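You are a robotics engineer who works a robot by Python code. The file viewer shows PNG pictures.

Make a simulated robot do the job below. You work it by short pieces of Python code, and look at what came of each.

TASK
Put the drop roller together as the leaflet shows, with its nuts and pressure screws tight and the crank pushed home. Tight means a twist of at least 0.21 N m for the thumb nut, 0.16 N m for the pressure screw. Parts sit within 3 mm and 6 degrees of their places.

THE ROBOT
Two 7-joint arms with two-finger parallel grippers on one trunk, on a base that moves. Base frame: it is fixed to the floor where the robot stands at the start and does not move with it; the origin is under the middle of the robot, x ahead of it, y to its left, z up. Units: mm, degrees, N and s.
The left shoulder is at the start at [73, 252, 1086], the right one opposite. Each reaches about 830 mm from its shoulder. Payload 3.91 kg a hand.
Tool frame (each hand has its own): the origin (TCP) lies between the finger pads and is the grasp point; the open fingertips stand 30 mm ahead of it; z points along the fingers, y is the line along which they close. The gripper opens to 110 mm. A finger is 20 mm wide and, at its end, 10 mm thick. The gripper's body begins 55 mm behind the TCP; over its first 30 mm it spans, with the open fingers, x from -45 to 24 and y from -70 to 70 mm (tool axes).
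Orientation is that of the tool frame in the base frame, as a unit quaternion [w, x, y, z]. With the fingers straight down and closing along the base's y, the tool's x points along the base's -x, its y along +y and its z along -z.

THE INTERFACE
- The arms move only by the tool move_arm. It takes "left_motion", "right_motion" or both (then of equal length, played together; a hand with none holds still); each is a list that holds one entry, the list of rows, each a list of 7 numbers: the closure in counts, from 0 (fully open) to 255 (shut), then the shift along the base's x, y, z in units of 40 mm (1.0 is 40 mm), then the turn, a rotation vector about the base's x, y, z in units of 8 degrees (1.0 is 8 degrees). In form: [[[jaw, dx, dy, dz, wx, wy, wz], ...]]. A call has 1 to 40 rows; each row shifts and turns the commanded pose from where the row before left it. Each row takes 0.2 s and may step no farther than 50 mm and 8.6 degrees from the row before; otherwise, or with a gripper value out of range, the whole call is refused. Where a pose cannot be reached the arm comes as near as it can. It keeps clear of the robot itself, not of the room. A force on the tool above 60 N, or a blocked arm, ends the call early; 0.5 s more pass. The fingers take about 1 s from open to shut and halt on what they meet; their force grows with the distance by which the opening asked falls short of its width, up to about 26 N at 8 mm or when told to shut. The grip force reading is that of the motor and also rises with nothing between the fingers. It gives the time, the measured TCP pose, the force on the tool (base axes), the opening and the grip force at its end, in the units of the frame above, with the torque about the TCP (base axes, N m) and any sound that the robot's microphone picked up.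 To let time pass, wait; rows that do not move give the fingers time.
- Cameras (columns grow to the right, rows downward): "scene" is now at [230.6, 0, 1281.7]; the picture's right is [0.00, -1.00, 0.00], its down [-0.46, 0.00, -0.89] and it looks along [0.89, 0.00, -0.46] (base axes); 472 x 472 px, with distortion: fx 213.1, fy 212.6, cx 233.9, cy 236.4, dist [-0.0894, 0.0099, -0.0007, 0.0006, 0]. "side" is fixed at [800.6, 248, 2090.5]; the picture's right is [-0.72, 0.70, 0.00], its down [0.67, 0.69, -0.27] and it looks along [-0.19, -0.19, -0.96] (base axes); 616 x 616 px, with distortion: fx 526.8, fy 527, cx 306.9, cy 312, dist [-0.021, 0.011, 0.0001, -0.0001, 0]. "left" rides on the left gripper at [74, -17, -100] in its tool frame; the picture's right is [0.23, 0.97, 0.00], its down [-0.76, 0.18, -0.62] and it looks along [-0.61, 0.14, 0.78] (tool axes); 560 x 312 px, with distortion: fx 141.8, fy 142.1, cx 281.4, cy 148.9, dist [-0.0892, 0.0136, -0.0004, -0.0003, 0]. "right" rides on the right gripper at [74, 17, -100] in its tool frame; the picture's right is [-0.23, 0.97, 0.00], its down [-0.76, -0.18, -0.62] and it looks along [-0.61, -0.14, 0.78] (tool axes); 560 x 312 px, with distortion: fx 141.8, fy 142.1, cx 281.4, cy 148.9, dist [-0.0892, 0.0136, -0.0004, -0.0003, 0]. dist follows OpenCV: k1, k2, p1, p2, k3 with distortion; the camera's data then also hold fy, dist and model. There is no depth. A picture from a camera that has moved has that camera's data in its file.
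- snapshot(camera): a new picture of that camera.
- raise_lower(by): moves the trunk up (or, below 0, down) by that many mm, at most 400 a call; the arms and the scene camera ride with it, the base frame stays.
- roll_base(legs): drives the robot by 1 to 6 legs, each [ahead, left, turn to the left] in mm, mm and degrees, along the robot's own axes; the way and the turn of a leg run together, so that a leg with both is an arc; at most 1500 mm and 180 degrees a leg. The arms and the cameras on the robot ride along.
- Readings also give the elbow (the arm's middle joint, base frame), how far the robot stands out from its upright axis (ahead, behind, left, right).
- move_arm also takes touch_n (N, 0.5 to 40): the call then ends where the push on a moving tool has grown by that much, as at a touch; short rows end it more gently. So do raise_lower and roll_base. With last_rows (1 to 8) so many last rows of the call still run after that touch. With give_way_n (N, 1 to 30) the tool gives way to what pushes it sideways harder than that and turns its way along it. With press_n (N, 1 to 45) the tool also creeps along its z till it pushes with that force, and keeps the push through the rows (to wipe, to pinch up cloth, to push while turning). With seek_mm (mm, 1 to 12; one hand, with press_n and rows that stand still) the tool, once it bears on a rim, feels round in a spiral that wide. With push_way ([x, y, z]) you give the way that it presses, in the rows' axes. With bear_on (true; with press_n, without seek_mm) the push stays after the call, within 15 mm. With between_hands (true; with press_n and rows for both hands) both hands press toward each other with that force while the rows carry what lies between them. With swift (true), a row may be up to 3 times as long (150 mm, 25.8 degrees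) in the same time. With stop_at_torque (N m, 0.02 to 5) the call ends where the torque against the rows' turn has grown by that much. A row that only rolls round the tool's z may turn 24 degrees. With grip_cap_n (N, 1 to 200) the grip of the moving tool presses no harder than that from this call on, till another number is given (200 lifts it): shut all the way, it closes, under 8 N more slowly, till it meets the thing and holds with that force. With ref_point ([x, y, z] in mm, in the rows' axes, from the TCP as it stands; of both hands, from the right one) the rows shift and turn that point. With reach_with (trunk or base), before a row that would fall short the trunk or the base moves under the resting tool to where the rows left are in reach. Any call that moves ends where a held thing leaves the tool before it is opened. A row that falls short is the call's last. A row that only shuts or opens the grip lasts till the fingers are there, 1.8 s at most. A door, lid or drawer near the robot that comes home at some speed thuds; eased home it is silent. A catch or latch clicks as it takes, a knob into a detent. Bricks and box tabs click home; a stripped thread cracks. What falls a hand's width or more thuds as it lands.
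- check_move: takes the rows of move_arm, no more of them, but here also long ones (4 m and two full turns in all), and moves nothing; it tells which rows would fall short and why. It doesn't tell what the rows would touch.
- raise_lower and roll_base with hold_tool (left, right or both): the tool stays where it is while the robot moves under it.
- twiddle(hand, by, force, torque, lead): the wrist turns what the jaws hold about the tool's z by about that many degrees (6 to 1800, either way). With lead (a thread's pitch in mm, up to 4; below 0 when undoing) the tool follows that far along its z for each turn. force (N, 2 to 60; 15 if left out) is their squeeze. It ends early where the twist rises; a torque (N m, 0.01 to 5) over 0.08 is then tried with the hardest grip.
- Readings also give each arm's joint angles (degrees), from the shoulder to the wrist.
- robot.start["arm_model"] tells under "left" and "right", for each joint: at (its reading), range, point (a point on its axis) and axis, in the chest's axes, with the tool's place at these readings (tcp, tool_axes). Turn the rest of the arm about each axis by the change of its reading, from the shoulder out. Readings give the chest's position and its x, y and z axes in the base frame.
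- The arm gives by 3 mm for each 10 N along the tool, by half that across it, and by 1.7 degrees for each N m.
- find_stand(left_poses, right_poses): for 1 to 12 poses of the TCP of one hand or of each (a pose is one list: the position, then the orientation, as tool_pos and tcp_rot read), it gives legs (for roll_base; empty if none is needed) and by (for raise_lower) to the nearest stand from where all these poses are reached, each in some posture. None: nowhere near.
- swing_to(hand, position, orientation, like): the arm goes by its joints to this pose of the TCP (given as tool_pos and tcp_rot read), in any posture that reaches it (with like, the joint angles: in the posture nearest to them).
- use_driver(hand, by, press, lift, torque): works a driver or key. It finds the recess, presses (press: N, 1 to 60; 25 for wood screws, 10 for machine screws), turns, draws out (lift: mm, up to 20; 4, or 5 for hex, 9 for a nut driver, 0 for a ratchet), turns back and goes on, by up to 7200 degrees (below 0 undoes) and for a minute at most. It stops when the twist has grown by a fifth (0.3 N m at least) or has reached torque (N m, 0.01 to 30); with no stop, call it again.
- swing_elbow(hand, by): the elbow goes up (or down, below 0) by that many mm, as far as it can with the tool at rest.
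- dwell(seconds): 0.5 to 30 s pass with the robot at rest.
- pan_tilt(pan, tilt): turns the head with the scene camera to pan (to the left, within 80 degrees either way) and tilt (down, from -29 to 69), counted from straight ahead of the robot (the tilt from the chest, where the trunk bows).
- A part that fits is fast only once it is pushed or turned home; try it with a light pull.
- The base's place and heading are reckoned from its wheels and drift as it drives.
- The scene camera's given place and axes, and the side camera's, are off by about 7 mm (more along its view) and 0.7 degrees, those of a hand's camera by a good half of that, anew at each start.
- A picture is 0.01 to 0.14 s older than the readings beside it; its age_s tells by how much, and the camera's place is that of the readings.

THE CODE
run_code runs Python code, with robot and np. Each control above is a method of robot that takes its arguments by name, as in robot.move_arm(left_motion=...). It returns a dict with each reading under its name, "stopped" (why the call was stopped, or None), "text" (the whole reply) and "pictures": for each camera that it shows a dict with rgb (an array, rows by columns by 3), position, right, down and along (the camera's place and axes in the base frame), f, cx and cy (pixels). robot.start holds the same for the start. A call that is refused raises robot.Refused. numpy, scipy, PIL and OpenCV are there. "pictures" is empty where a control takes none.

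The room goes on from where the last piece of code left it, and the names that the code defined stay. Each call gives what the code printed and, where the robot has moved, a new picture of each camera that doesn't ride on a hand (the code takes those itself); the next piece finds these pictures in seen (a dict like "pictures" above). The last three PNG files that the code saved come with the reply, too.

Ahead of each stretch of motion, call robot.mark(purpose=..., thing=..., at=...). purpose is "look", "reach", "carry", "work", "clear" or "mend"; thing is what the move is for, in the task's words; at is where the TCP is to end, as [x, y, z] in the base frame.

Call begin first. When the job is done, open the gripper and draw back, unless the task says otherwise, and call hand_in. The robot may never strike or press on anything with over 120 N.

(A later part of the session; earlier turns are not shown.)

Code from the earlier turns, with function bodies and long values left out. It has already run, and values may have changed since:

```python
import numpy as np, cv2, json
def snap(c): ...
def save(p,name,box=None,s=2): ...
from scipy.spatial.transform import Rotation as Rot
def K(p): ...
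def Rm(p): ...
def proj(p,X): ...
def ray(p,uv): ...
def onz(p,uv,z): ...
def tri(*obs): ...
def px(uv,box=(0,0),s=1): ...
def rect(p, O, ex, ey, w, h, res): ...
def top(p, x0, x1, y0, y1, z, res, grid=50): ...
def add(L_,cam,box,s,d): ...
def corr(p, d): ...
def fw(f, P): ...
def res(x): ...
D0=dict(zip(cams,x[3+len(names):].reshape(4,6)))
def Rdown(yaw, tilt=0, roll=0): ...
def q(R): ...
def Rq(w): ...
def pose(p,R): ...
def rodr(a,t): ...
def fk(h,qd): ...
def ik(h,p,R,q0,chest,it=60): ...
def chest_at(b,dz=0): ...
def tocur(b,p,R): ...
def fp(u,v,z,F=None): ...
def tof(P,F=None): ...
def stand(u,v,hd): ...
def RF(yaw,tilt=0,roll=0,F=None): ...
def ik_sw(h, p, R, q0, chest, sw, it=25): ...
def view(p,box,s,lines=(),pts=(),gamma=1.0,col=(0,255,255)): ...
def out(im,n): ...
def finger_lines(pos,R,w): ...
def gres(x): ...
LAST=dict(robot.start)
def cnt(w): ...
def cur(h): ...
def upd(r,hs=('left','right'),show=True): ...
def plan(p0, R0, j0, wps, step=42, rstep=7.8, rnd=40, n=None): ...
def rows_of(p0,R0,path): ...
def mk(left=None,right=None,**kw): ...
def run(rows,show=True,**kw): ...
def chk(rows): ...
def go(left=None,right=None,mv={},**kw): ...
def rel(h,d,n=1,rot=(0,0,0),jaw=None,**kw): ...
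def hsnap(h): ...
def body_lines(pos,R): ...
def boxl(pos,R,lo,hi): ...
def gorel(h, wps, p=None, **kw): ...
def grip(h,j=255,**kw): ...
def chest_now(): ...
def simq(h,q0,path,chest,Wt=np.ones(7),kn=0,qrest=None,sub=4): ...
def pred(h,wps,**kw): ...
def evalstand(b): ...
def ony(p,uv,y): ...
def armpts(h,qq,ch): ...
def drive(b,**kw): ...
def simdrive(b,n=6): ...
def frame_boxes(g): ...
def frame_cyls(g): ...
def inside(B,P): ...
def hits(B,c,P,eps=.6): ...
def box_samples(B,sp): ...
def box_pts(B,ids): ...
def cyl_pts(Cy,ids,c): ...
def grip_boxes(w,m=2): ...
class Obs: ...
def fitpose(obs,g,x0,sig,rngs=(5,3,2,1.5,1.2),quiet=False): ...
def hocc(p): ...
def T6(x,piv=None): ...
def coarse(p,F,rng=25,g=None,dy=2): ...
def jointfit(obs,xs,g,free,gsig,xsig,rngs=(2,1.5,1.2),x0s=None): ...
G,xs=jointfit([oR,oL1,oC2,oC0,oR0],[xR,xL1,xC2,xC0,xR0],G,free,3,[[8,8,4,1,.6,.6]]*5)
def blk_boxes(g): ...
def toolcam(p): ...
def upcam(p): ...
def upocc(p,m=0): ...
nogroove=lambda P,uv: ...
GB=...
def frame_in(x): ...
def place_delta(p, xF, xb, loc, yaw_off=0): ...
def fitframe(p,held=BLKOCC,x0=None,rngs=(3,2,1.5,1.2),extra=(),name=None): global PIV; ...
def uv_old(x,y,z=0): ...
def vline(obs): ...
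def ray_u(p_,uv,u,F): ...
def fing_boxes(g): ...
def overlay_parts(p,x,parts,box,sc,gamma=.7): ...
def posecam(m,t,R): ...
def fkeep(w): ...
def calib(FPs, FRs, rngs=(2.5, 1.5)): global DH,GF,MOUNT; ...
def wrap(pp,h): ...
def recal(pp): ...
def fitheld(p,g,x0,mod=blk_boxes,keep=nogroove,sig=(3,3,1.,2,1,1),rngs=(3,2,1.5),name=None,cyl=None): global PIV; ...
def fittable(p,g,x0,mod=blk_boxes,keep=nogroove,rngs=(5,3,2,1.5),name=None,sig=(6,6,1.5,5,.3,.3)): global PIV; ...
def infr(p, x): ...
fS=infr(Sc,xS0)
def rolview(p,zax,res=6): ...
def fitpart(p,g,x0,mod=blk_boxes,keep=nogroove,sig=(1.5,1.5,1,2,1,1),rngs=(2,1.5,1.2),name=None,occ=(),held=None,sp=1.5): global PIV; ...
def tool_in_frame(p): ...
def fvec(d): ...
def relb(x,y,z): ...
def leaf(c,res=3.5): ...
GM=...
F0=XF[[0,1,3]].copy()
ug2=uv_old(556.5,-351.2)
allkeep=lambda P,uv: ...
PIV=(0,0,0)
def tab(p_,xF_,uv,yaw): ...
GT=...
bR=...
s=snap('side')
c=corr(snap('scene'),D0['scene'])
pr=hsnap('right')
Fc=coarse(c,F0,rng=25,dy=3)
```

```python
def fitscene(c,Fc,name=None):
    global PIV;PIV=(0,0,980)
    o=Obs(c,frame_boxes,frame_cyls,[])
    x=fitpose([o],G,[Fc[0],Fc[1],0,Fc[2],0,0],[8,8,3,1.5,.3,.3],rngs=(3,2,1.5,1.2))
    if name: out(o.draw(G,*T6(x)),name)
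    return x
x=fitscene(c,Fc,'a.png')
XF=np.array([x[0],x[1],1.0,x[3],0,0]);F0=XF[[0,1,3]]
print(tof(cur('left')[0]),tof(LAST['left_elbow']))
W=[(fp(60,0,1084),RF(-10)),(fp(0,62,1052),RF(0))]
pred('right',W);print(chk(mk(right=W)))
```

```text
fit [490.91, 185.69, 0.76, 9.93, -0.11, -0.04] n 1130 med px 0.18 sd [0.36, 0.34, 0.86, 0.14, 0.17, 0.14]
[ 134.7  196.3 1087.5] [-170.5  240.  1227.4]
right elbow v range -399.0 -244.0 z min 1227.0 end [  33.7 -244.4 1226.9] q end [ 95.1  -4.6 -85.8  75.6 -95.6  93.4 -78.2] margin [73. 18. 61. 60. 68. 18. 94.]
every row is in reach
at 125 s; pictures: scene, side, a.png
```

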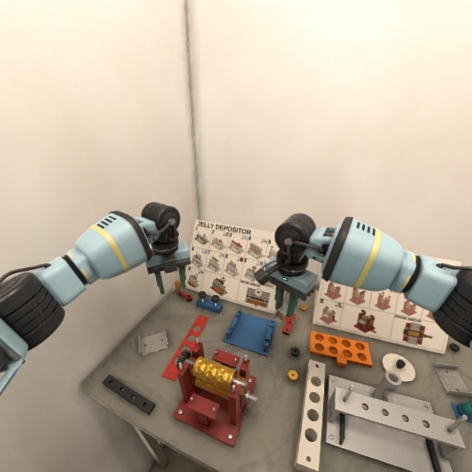

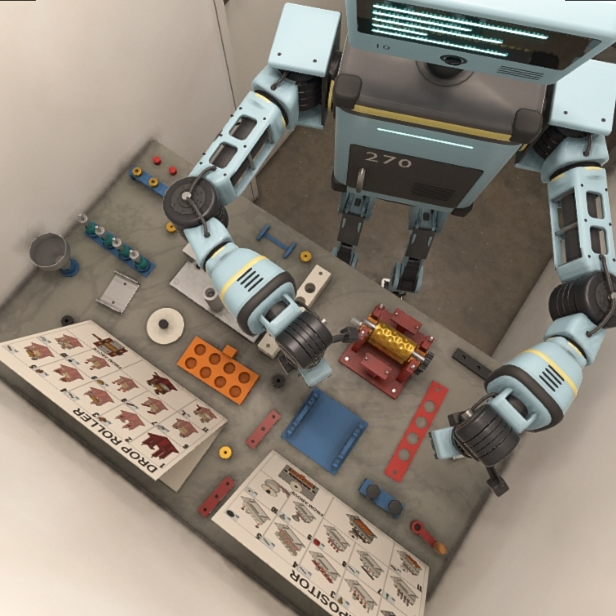

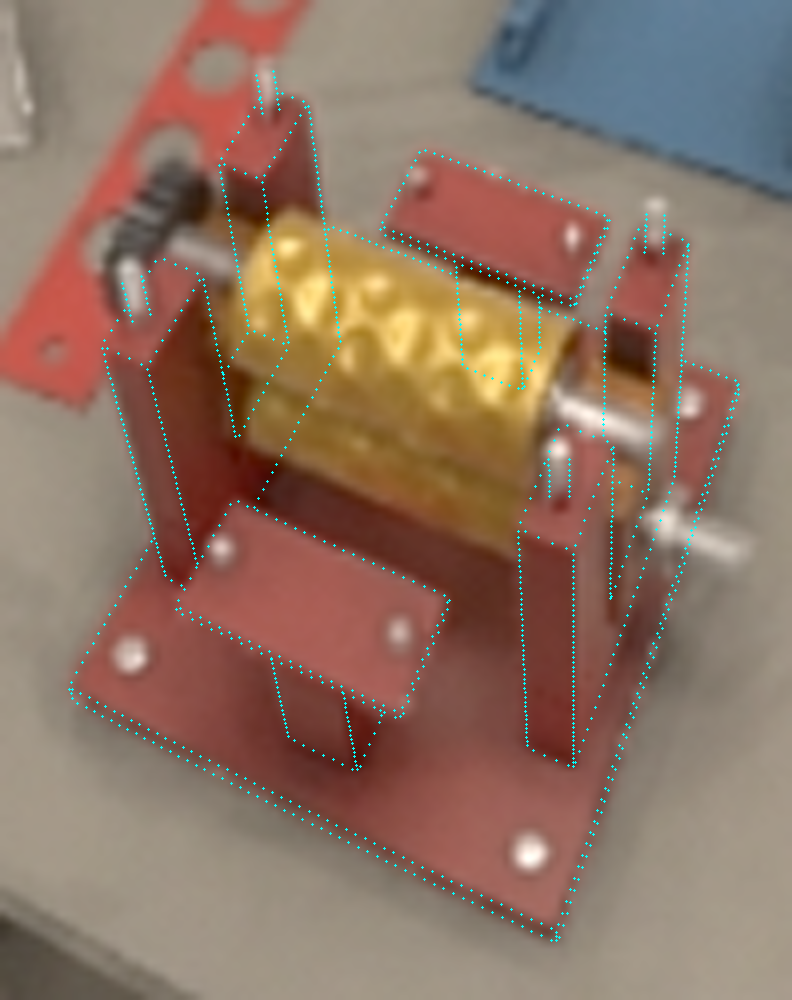

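```python
robot.mark(purpose='carry',thing='grey top block',at=fp(0,62,1030).round().tolist())
W=[(fp(4,56,1080),RF(0)),(fp(0,62,1052),RF(0))]
r=go(right=W,rnd=25)
p=hsnap('right')
xb=fitheld(p,GT,[0.2,-0.6,-46,-1,0,0],keep=allkeep,name='b.png')
GOCC=np.array([[[-24,-14,22],[24,14,48.]]])
x=fitframe(p,held=GOCC,name='a.png');print(tool_in_frame(p))
```

```text
t 127.1 stopped: None
  right pos [ 479.2  248.  1052.1] uvz [  -0.8   63.4 1052.1] yaw,roll,tilt [ 9.9 -0.1 -0. ] F [0.5, 0.4, -1.1] T [-0.04, -0.01, 0.0] w 23.6 25.7
    q [95.2, -4.7, -85.9, 75.5, -95.4, 93.3, -78.1] elbow uvz [  32.1 -244.2 1227.4]
   {"right joints allow a turn about the tool's z of": [260.0, -90.0], 'stops so far': 1}
fit [-0.22, -0.48, -45.68, -1.51, 0.03, -0.65] n 229 med px 0.17 sd [0.4, 0.2, 0.66, 0.37, 0.64, 0.61]
fit [491.33, 187.38, 0.76, 10.51, -1.03, 0.06] n 422 med px 0.26 sd [0.31, 0.23, 0.43, 0.17, 0.23, 0.16]
(array([   1.8,   60.9, 1051.4]), array([-0.6,  1.1, -0.3]))
at 127 s; pictures: scene, side, b.png, a.png
```

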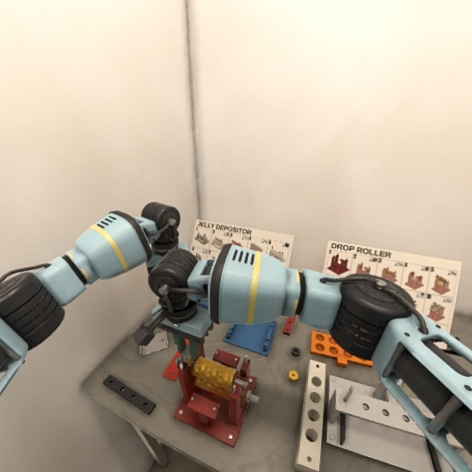

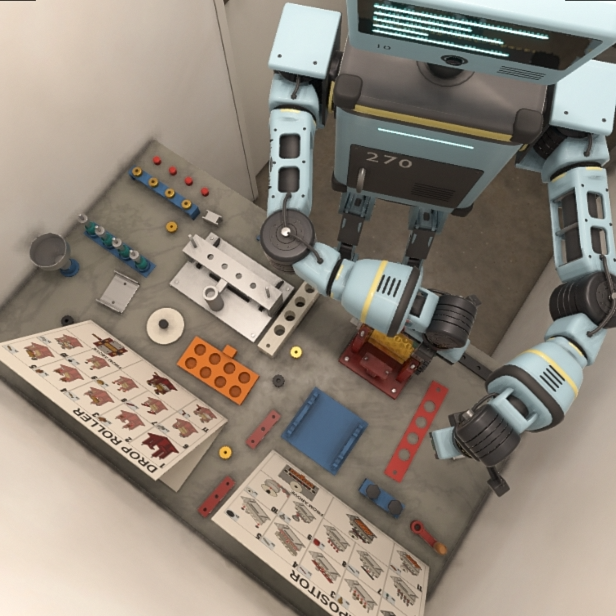

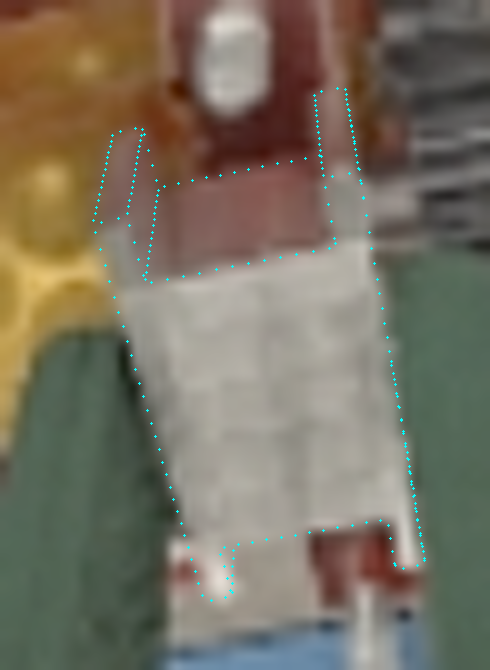

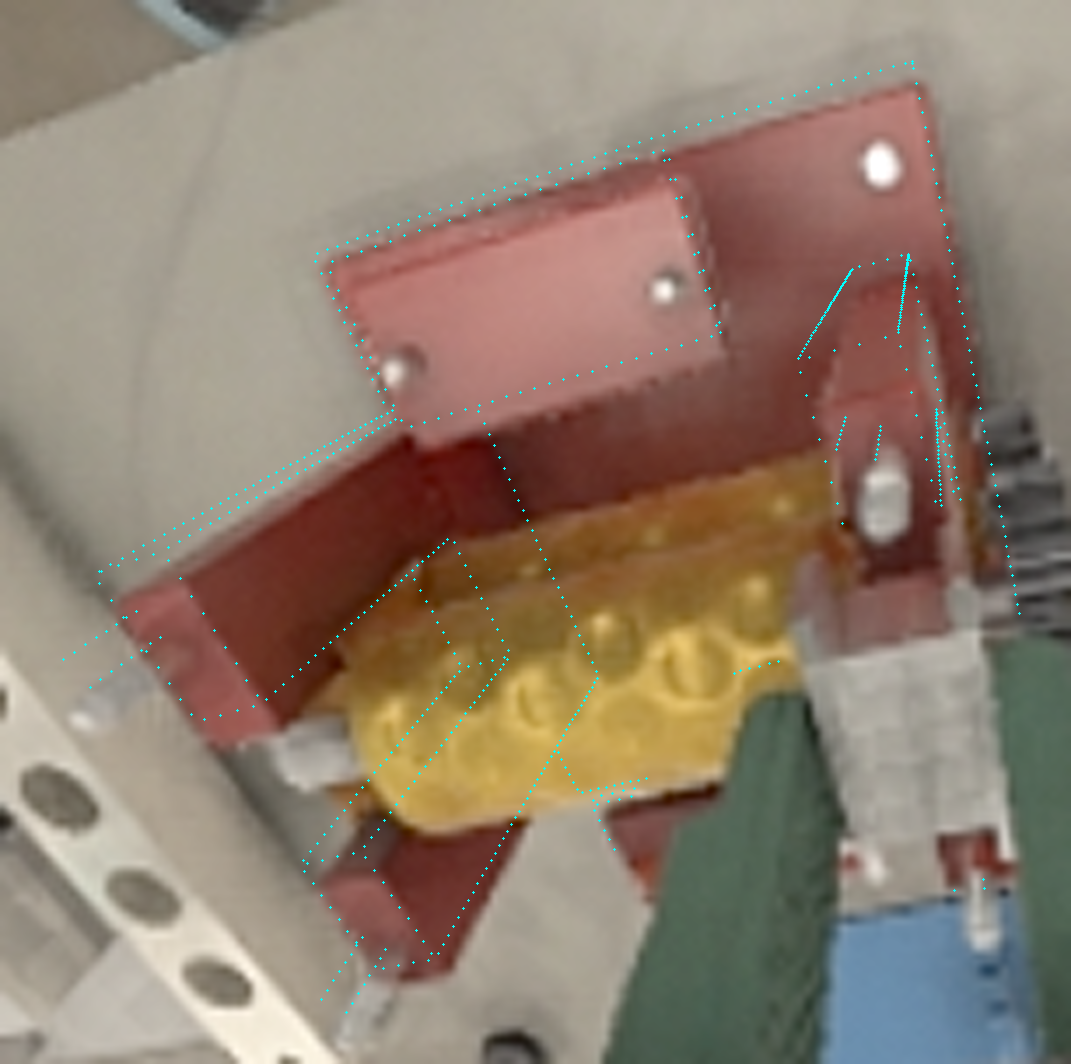

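```python
import io,contextlib
def fitframe2(p,held=None,x0=None,name=None,extra=(),offs=(-8,-4,0,4,8),offv=(-4,0,4)):
    global PIV;PIV=(0,0,980)
    x0=np.array(XF if x0 is None else x0,float)
    o=Obs(p,frame_boxes,frame_cyls,hocc(p)+([(p['tp'],p['tR'],held)] if held is not None else [])+list(extra));best=[]
    for du in offs:
        for dv in offv:
            xx=x0.copy();xx[:3]+=Rot.from_euler('z',x0[3],degrees=True).apply([du,dv,0])
            x=fitpose([o],G,xx,[5,5,3,1,.5,.5],rngs=(3,2,1.2),quiet=True)
            rr=o.res(G,*T6(x));best.append((float((np.abs(rr)<1.5).sum()),x))
    best.sort(key=lambda a:-a[0]);print([(b[0],np.round(b[1][:2],1).tolist()) for b in best[:5]])
    xx=best[0][1].copy();xx[4:]=0
    x=fitpose([o],G,xx,[5,5,3,1,.5,.5],rngs=(2,1.5,1.2));p['xF']=x;p['oF']=o
    if name: out(o.draw(G,*T6(x)),name)
    return x
x=fitframe2(p,GOCC,name='a.png');print(tool_in_frame(p))
```

```text
[(505.0, [496.2, 189.8]), (501.0, [496.6, 189.6]), (478.0, [497.5, 188.6]), (451.0, [497.1, 188.3]), (368.0, [498.5, 185.3])]
fit [496.25, 189.78, 2.18, 9.85, 0.01, -0.15] n 650 med px 0.2 sd [0.22, 0.18, 0.34, 0.12, 0.12, 0.13]
(array([  -5.4,   59.1, 1050.2]), array([ 0. ,  0.1, -0. ]))
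at 127 s; pictures: a.png
```

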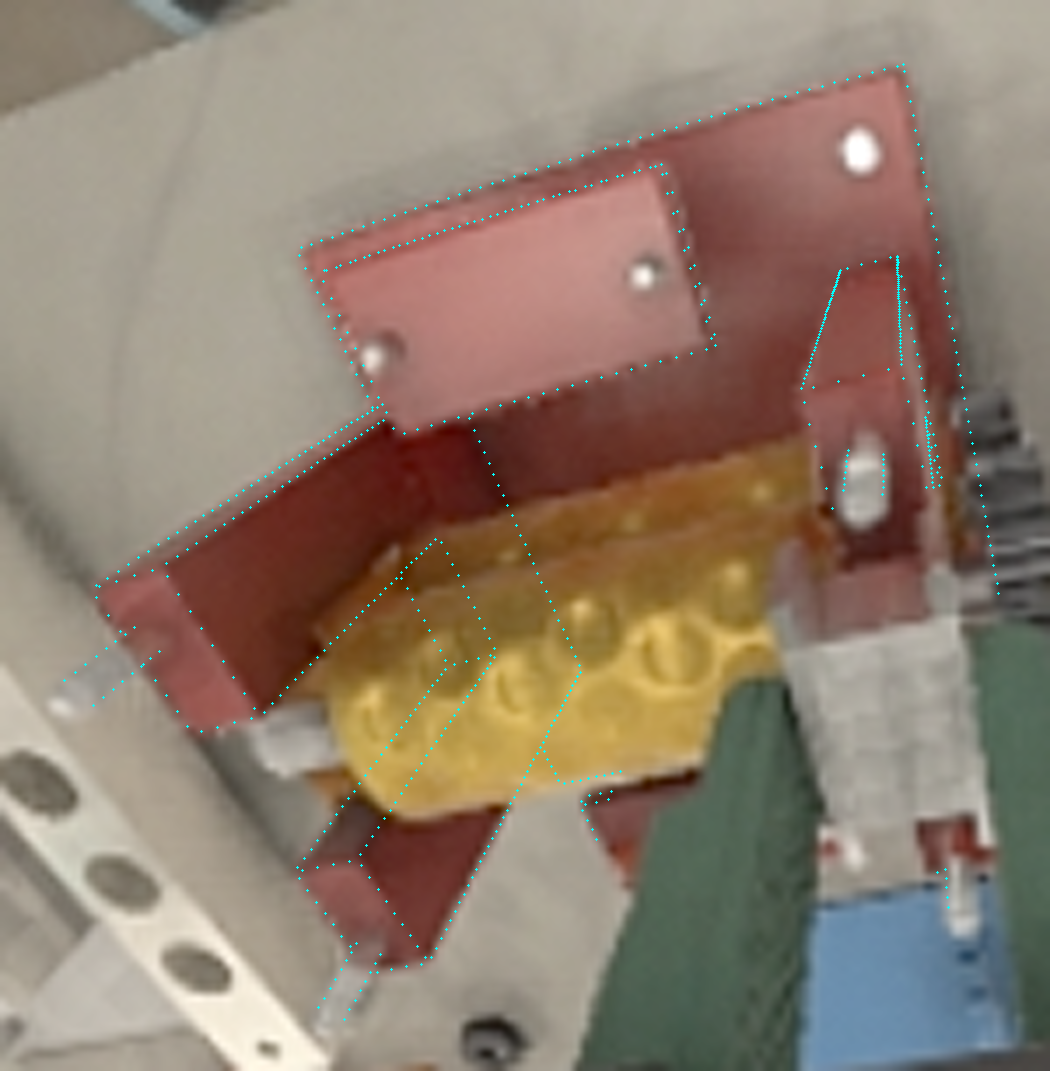

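```python
XF=np.array([496.25,189.78,2.0,9.85,0,0]);F0=XF[[0,1,3]]
xbm=np.array([0,-0.3,-45.7,-0.7,0,0])
pn,Rn=place_delta(p,x,xbm,[0,62,998])
r=gorel('right',[(pn,Rn)],p,step=8)
p=hsnap('right');x=fitframe(p,held=GOCC,name='a.png');print(tool_in_frame(p))
pn,Rn=place_delta(p,x,xbm,[0,62,985])
```

```text
shift [ 4.8  4.1 -6.5] turn 0.68
t 128.2 stopped: None
  right pos [ 485.1  252.4 1046. ] uvz [  -0.3   63.6 1046. ] yaw,roll,tilt [10.4  0.  -0. ] F [0.8, -0.5, -1.6] T [-0.01, 0.02, 0.01] w 23.6 25.9
    q [94.8, -5.2, -86.3, 73.5, -95.8, 92.7, -80.1] elbow uvz [  27.2 -243.9 1227.7]
   {"right joints allow a turn about the tool's z of": [260.0, -90.0], 'stops so far': 1}
fit [495.15, 190.43, 1.77, 9.72, -0.07, -0.03] n 622 med px 0.2 sd [0.2, 0.17, 0.27, 0.12, 0.11, 0.12]
(array([   0.4,   62.2, 1043.9]), array([ 0.6,  0.1, -0.1]))
shift [ -0.3   0.1 -13.2] turn 0.06
at 128 s; pictures: scene, side, a.png
```

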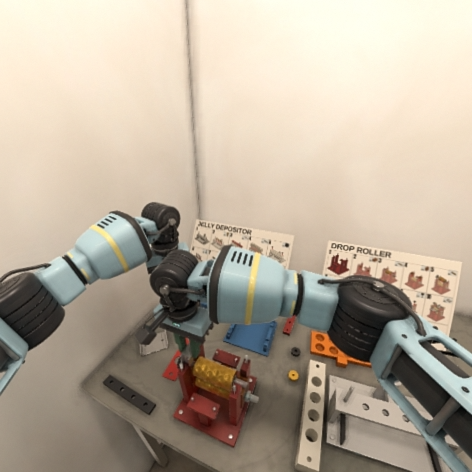

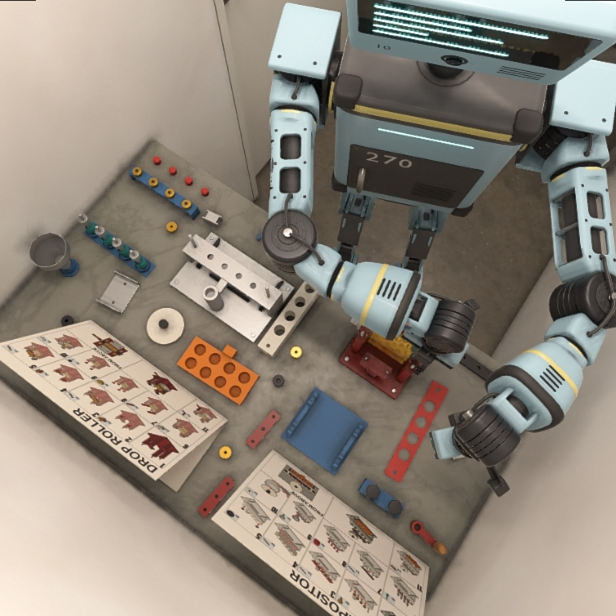

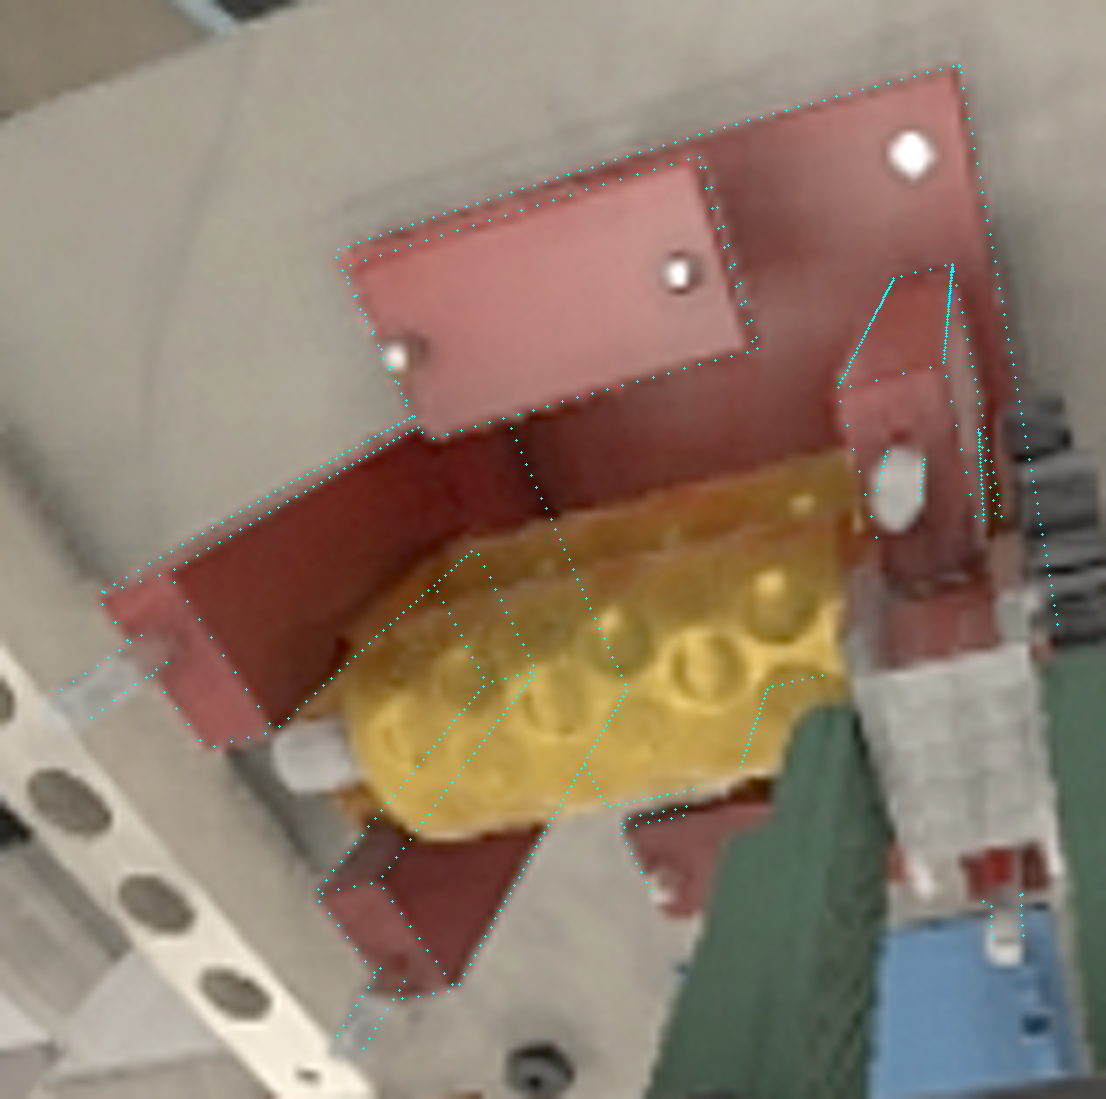

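```python
r=rel('right',[-0.3,0.1,-14.2],n=5,touch_n=6)
p=hsnap('right');x=fitframe(p,held=GOCC);print(tool_in_frame(p))
xb=fitheld(p,GT,[0,-0.5,-45.7,-1,0,0],keep=allkeep,name='b.png')
save(p,'a.png',box=(190,30,380,200),s=6)
```

```text
t 129.7 stopped: None
  right pos [ 484.9  252.1 1031.1] uvz [  -0.5   63.3 1031.1] yaw,roll,tilt [10.3 -0.1 -0. ] F [0.2, -3.2, -0.9] T [-0.12, -0.02, -0.03] w 23.6 25.5
    q [93.7, -5.4, -87.3, 73.1, -96.7, 91.6, -80.2] elbow uvz [  24.9 -245.  1217.5]
   {"right joints allow a turn about the tool's z of": [260.0, -90.0], 'stops so far': 1}
fit [495.03, 190.59, 2.06, 10.01, -0.31, -0.02] n 613 med px 0.19 sd [0.16, 0.15, 0.25, 0.09, 0.1, 0.12]
(array([   1.3,   62.2, 1029.4]), array([ 0.4,  0.2, -0.2]))
fit [-0.31, -0.4, -45.52, -2.12, 0.03, -0.34] n 230 med px 0.2 sd [0.45, 0.21, 0.66, 0.36, 0.7, 0.64]
at 130 s; pictures: scene, side, b.png, a.png
```

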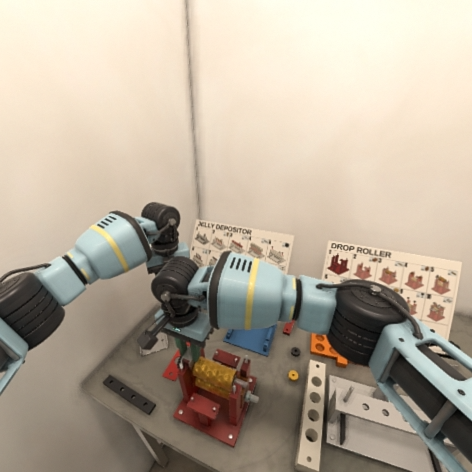

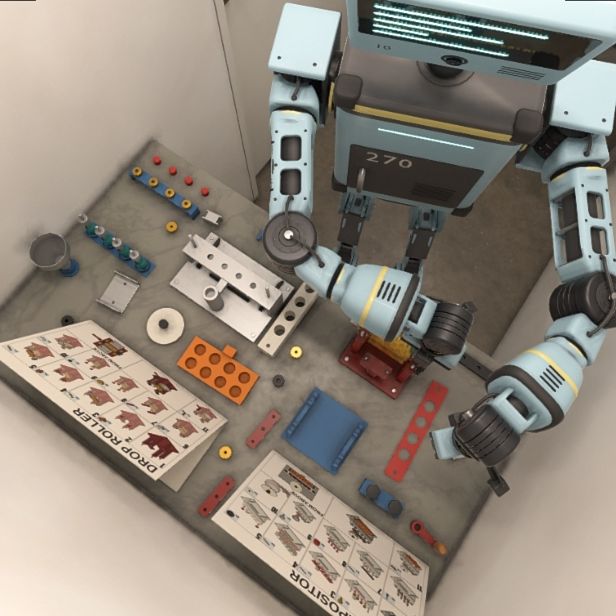

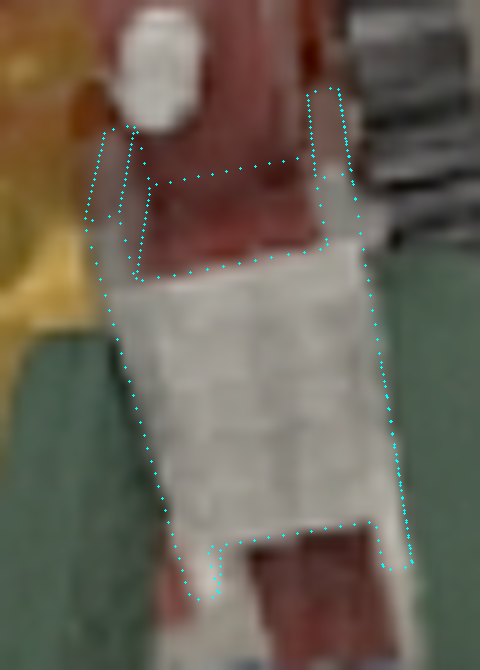

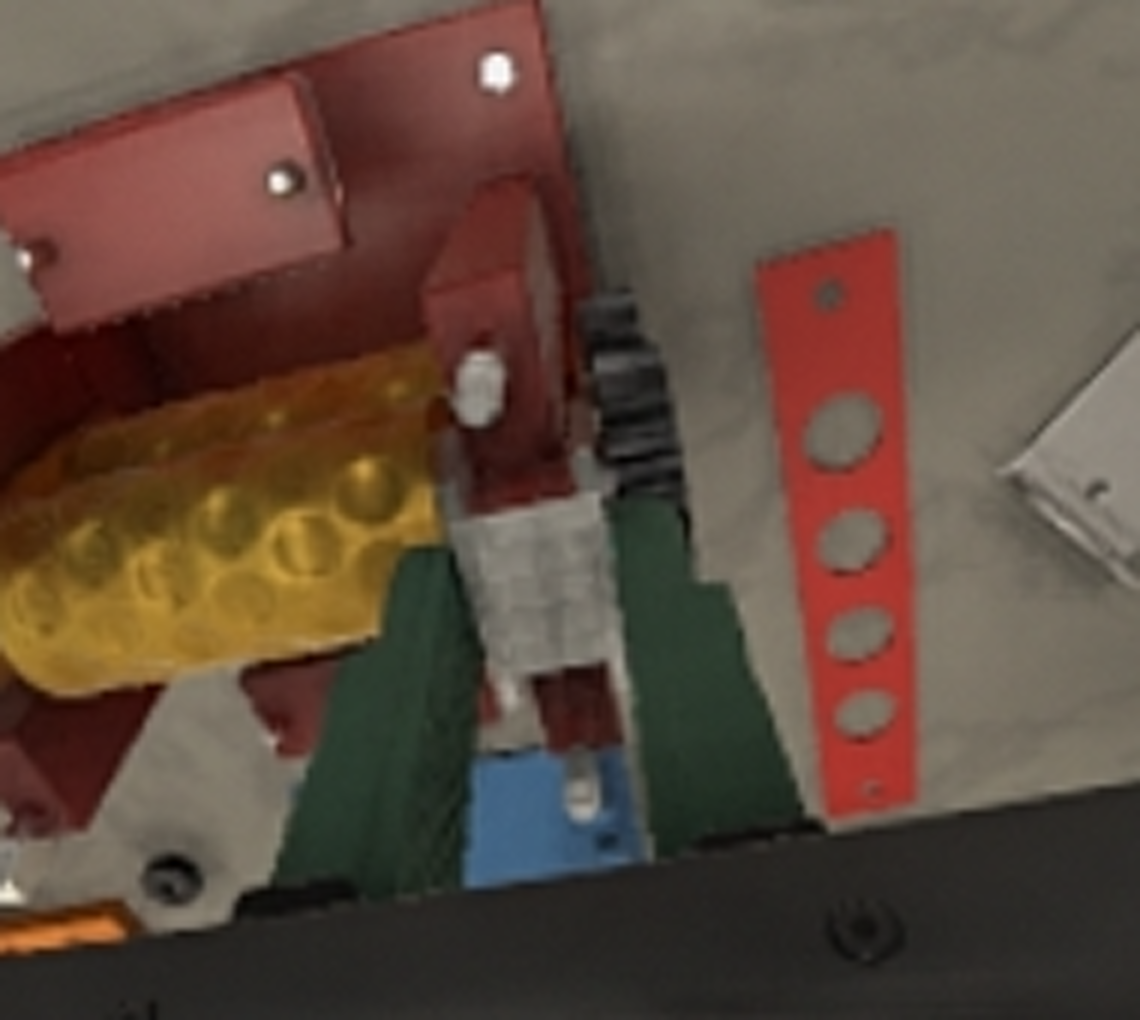

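```python
robot.mark(purpose='clear',thing='grey top block',at=fp(0,62,1075).round().tolist())
j=cnt(42)
r=run({'right':[[j,0,0,0,0,0,0],[j,0,0,.3,0,0,0],[j,0,0,.6,0,0,0],[j,0,0,.25,0,0,0]]})
print(r['text'][-400:])
p=hsnap('right');x=fitframe(p,held=None);print(tool_in_frame(p))
topk=lambda P,uv:P[:,2]>GT['H']-3
xg=fitpart(p,GT,[0,62,974,0,0,0],keep=topk,sig=(1.5,1.5,3,2,1,1),name='b.png')
save(p,'a.png',box=(190,30,380,200),s=6)
```

```text
t 131.1 stopped: None
  right pos [ 484.5  252.7 1078.3] uvz [  -0.8   64.  1078.3] yaw,roll,tilt [10.9  0.2 -0.1] F [0.3, 0.1, 0.0] T [0.03, -0.04, 0.01] w 42.0 0.0
    q [97.6, -5.2, -84.2, 73.7, -93.6, 94.9, -80.2] elbow uvz [  28.8 -244.2 1240.4]
   {"right joints allow a turn about the tool's z of": [250.0, -90.0], 'stops so far': 1}
right_elbow: [566.4, -45.9, 1240.4]
right joints allow a turn about the tool's z of: [250.0, -90.0]
trunk travel left (down, up): [-504.0, 11.0]
robot x, y, heading: [174.0, -65.7, 31.8]
stands out: [683.0, 280.0, 409.0, 312.0]
chest position: [166.6, -66.8, 1253.1]
chest axes: [[0.8369, 0.5207, -0.1687], [-0.5283, 0.8491, 0.0], [0.1433, 0.0891, 0.9857]]
head pan, tilt: [0.0, 27.1]
stops so far: 1
fit [494.89, 188.78, 2.81, 9.71, -0.03, 0.27] n 815 med px 0.2 sd [0.17, 0.15, 0.36, 0.1, 0.11, 0.14]
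(array([  -0. ,   63.3, 1075.4]), array([ 1.1,  0.1, -0.1]))
fit [-0.97, 61.49, 972.23, 0.04, 0.05, 0.02] n 119 med px 0.15 sd [0.93, 0.48, 2.03, 0.66, 0.96, 0.98]
at 131 s; pictures: scene, side, b.png, a.png
```

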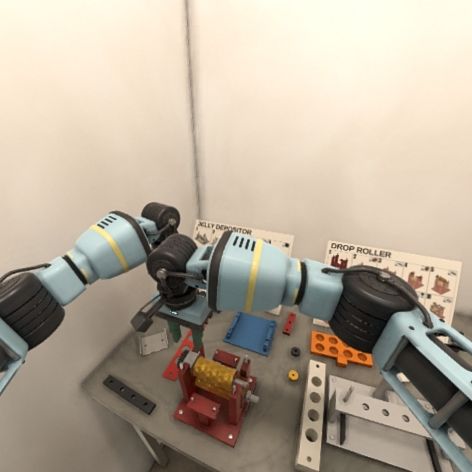

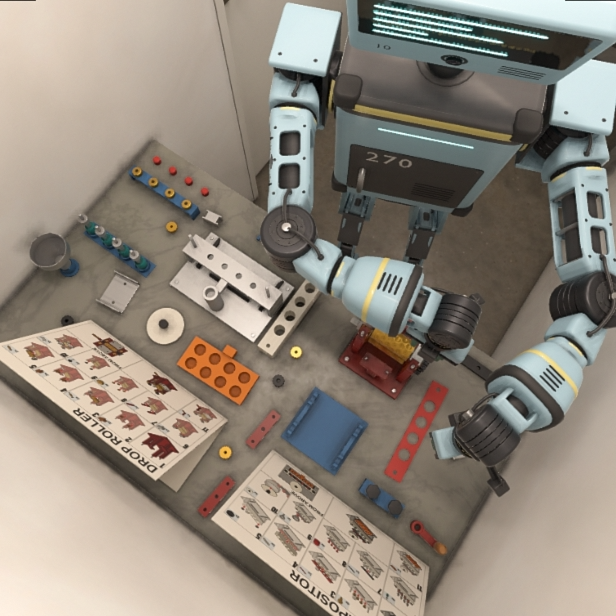

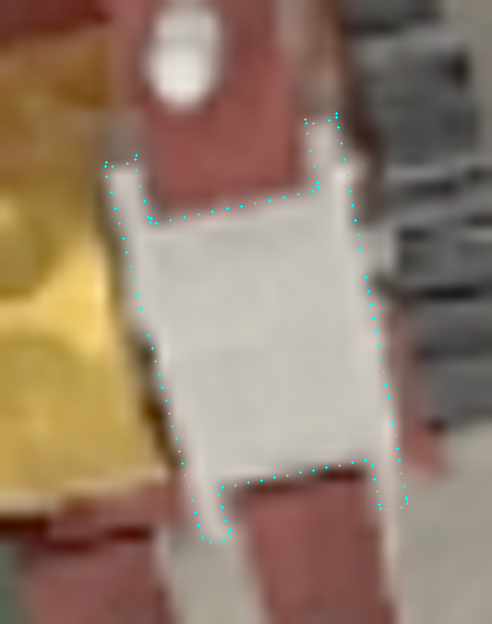

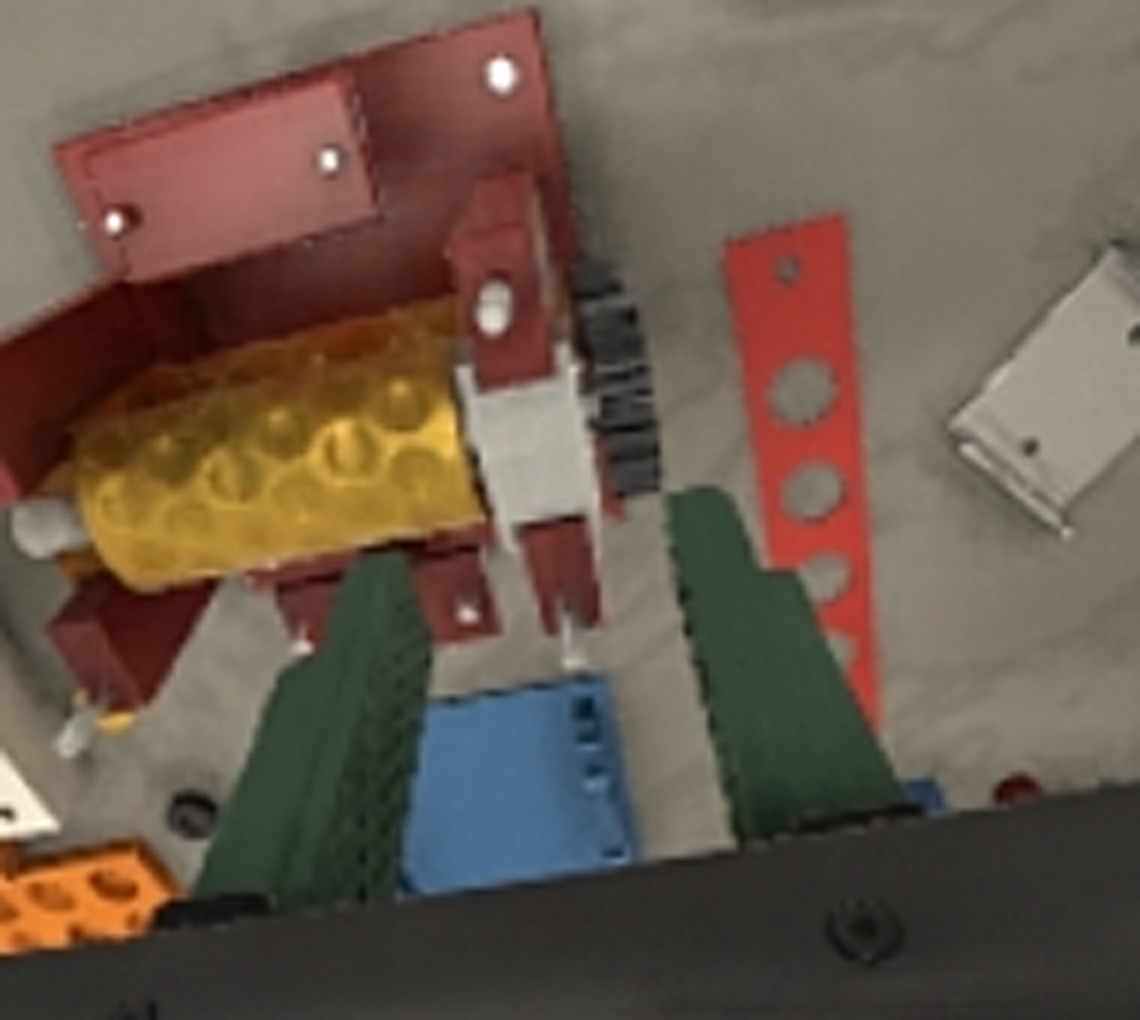

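```python
XF=np.array([495.2,189.8,2.0,9.85,0,0]);F0=XF[[0,1,3]]
print(ug2)
W=[(fp(-10,-300,1075),RF(-45),cnt(44)),(fp(-34.8,-549.5,1040),RF(-82),cnt(44)),(fp(-34.8,-549.5,945),RF(-82),cnt(44))]
Q,E=pred('right',W);print(chk(mk(right=W)));print(E[::2])
W2=W+[(fp(-34.8,-549.5,897),RF(-82),cnt(44))]
Q,E=pred('right',W2)
out(top(fS,-140,200,-800,-400,860,2.5),'a.png')
```

```text
[ -34.8 -549.5    0. ]
right elbow v range -755.0 -262.0 z min 1228.0 end [-218.9 -754.1 1274.7] q end [  80.3  111.4 -102.9  139.5 -110.1   64.9  -44.1] margin [73. 21. 44.  0. 54. 18. 96.]
right hand would fall short: row 11, 12, 13, 14, 15, 16 (row 11: joint 4 at its end (1 is at the shoulder); short by 25.0 mm and 4.0 degrees; another posture of the arm reaches the last pose; with reach_with the robot looks for a place from which the rows are in reach)
[[  38.1 -262.3 1239.8]
 [  67.7 -337.1 1233.1]
 [  78.6 -414.4 1228.8]
 [  70.2 -497.2 1227.6]
 [  36.6 -585.2 1230.5]
 [ -30.7 -670.3 1237.4]
 [-131.1 -733.1 1255.3]
 [-229.9 -754.9 1276.5]
 [-239.6 -755.2 1280.7]
 [-218.9 -754.1 1274.7]]
right elbow v range -755.0 -262.0 z min 1228.0 end [-189.4 -750.2 1263.3] q end [  78.   105.7 -110.3  134.9 -117.7   57.6  -39.6] margin [73. 21. 37.  0. 46. 18. 96.]
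at 131 s; pictures: scene, side, a.png
```

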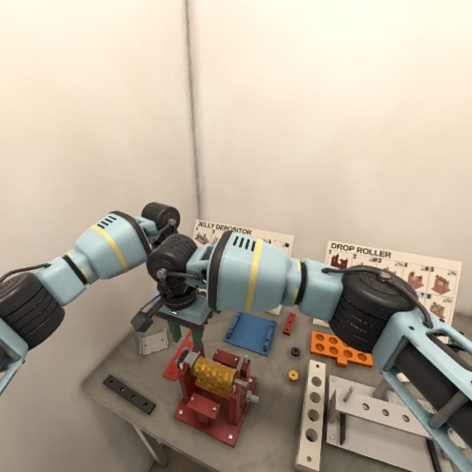

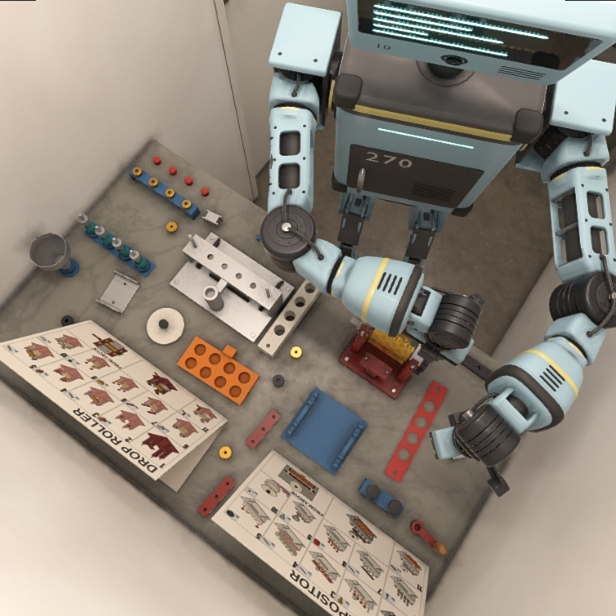

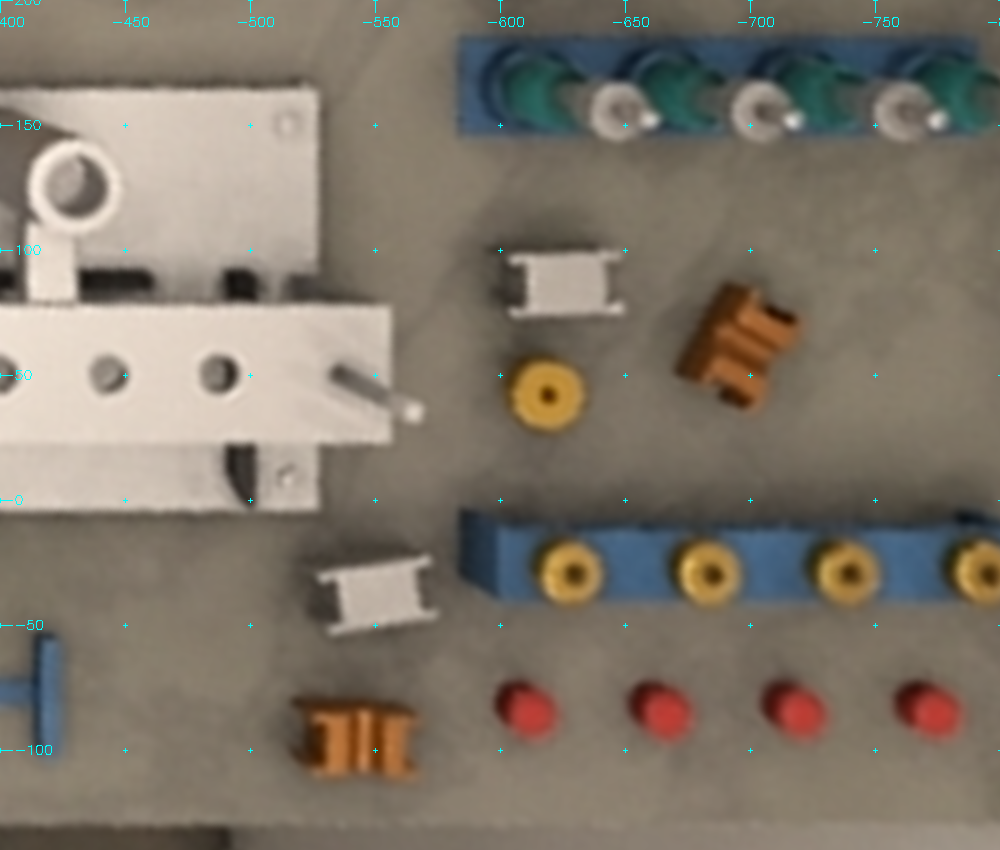

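```python
W=[(fp(35,-300,1070),RF(-45),cnt(44)),(fp(25,-535,1042),RF(-80),cnt(44)),(fp(-34.8,-549.5,940),RF(-82),cnt(44))]
Q,E=pred('right',W);t=chk(mk(right=W));print(t)
if 'every row' in t and E[:,1].min()>-762:
    robot.mark(purpose='reach',thing='grey top block',at=fp(-34.8,-549.5,898).round().tolist())
    r=go(right=W)
    p=hsnap('right');P=fp(-34.8,-549.5,852)
    xg=fittable(p,GT,[P[0],P[1],P[2],F0[2]-82,0,0],keep=allkeep,name='b.png',rngs=(6,4,3,2,1.5))
    save(p,'a.png',box=(150,0,420,220),s=4)
```

```text
right elbow v range -753.0 -263.0 z min 1227.0 end [-213.9 -753.3 1277.2] q end [  78.   110.7 -102.2  139.1 -110.8   63.4  -43.4] margin [73. 22. 45.  5. 53. 18. 96.]
every row is in reach
t 135.5 stopped: None
  right pos [ 556.2 -357.3  938.7] uvz [ -33.5 -549.5  938.7] yaw,roll,tilt [-72.2  -0.2  -0. ] F [0.5, -0.3, 0.3] T [0.01, -0.01, 0.01] w 43.9 0.0
    q [77.1, 110.2, -102.4, 138.8, -111.4, 62.9, -42.9] elbow uvz [-212.1 -755.7 1279.5]
   {"right joints allow a turn about the tool's z of": [220.0, -130.0], 'stops so far': 1}
fit [555.83, -356.81, 851.36, -71.25, -0.09, -0.12] n 233 med px 0.12 sd [0.19, 0.45, 1.09, 0.38, 0.38, 0.47]
at 136 s; pictures: scene, side, b.png, a.png
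```

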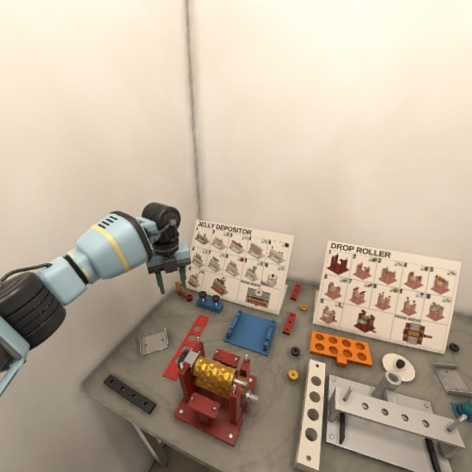

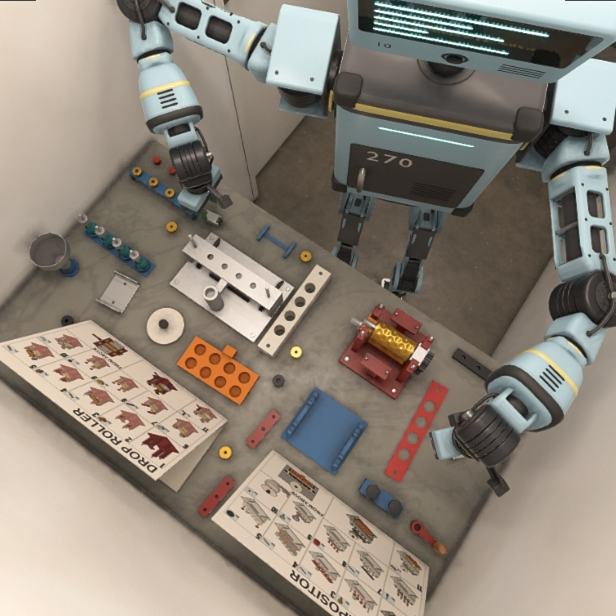

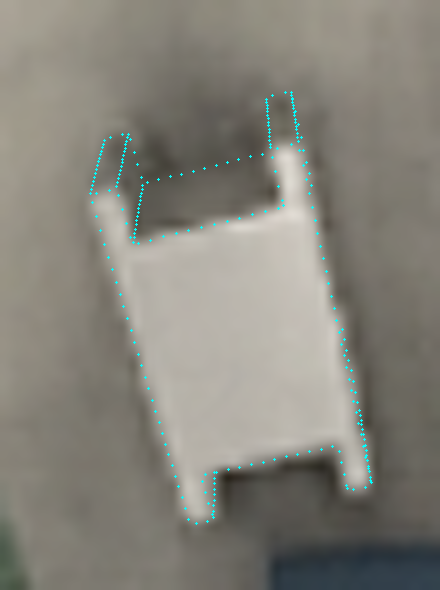

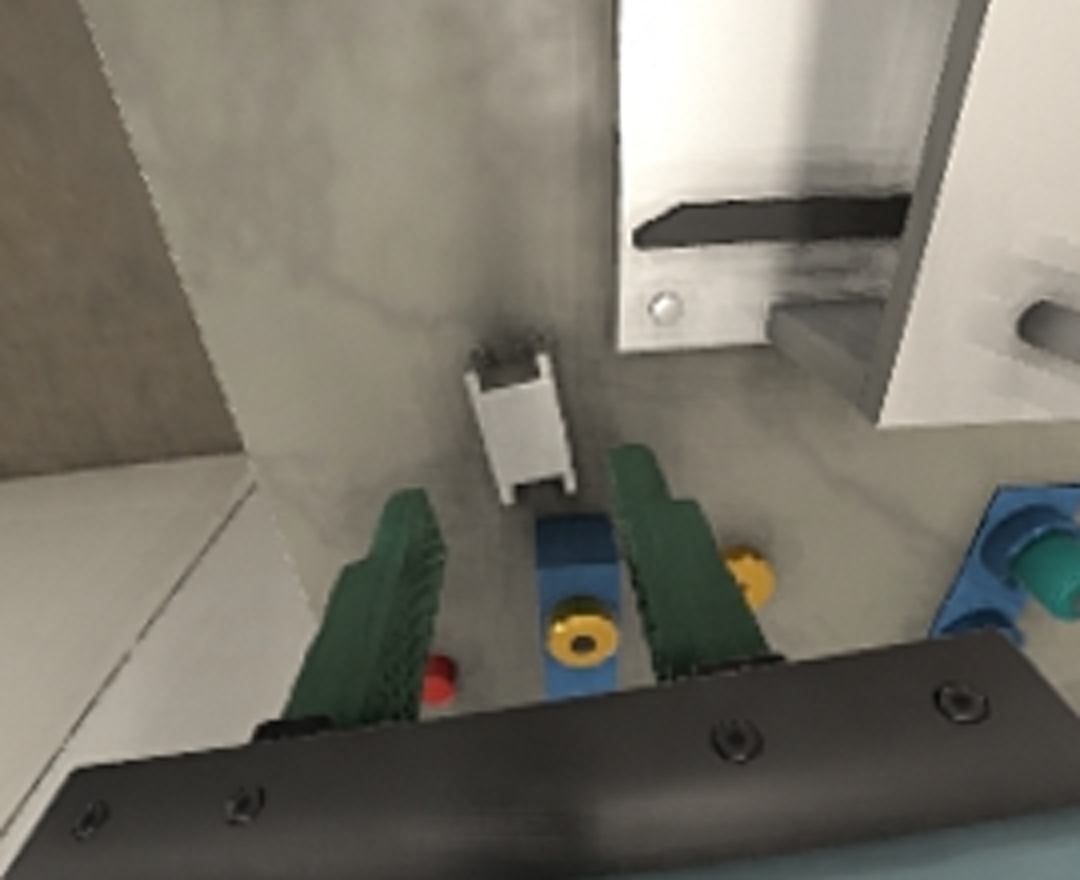

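```python
Rn=Rdown(-70.5);pn=np.array([xg[0],xg[1],851.6+45.7])+Rn.apply([0,0.4,0])
r=gorel('right',[(pn,Rn,cnt(36))],p,step=18)
r=grip('right')
p=hsnap('right');xb=fitheld(p,GT,[0,-0.5,-45.7,-1,0,0],keep=allkeep,name='b.png')
```

```text
t 137.1 stopped: None
  right pos [ 555.8 -355.5  896.2] uvz [ -33.6 -547.6  896.2] yaw,roll,tilt [-70.5   0.2   0. ] F [0.3, 0.2, 0.0] T [0.0, -0.01, 0.0] w 36.1 0.0
    q [73.9, 104.6, -107.6, 134.7, -118.4, 56.3, -39.8] elbow uvz [-183.2 -748.6 1267.7]
   {"right joints allow a turn about the tool's z of": [220.0, -130.0], 'stops so far': 1}
t 137.7 stopped: None
  right pos [ 555.7 -355.5  896.2] uvz [ -33.7 -547.6  896.2] yaw,roll,tilt [-70.5   0.2   0. ] F [-0.3, 0.2, 0.6] T [0.03, 0.02, 0.02] w 24.0 26.3
    q [73.9, 104.7, -107.6, 134.7, -118.4, 56.3, -39.9] elbow uvz [-183.2 -748.6 1267.7]
   {'left_mean force': [-0.33, 0.03, 0.06], 'right_mean force': [-0.13, 0.03, 0.19], "right joints allow a turn about the tool's z of": [220.0, -130.0], 'stops so far': 1}
fit [0.27, -0.59, -46.72, -0.9, -0.91, -0.93] n 219 med px 0.17 sd [0.48, 0.24, 0.75, 0.41, 0.81, 0.66]
at 138 s; pictures: scene, side, b.png
```

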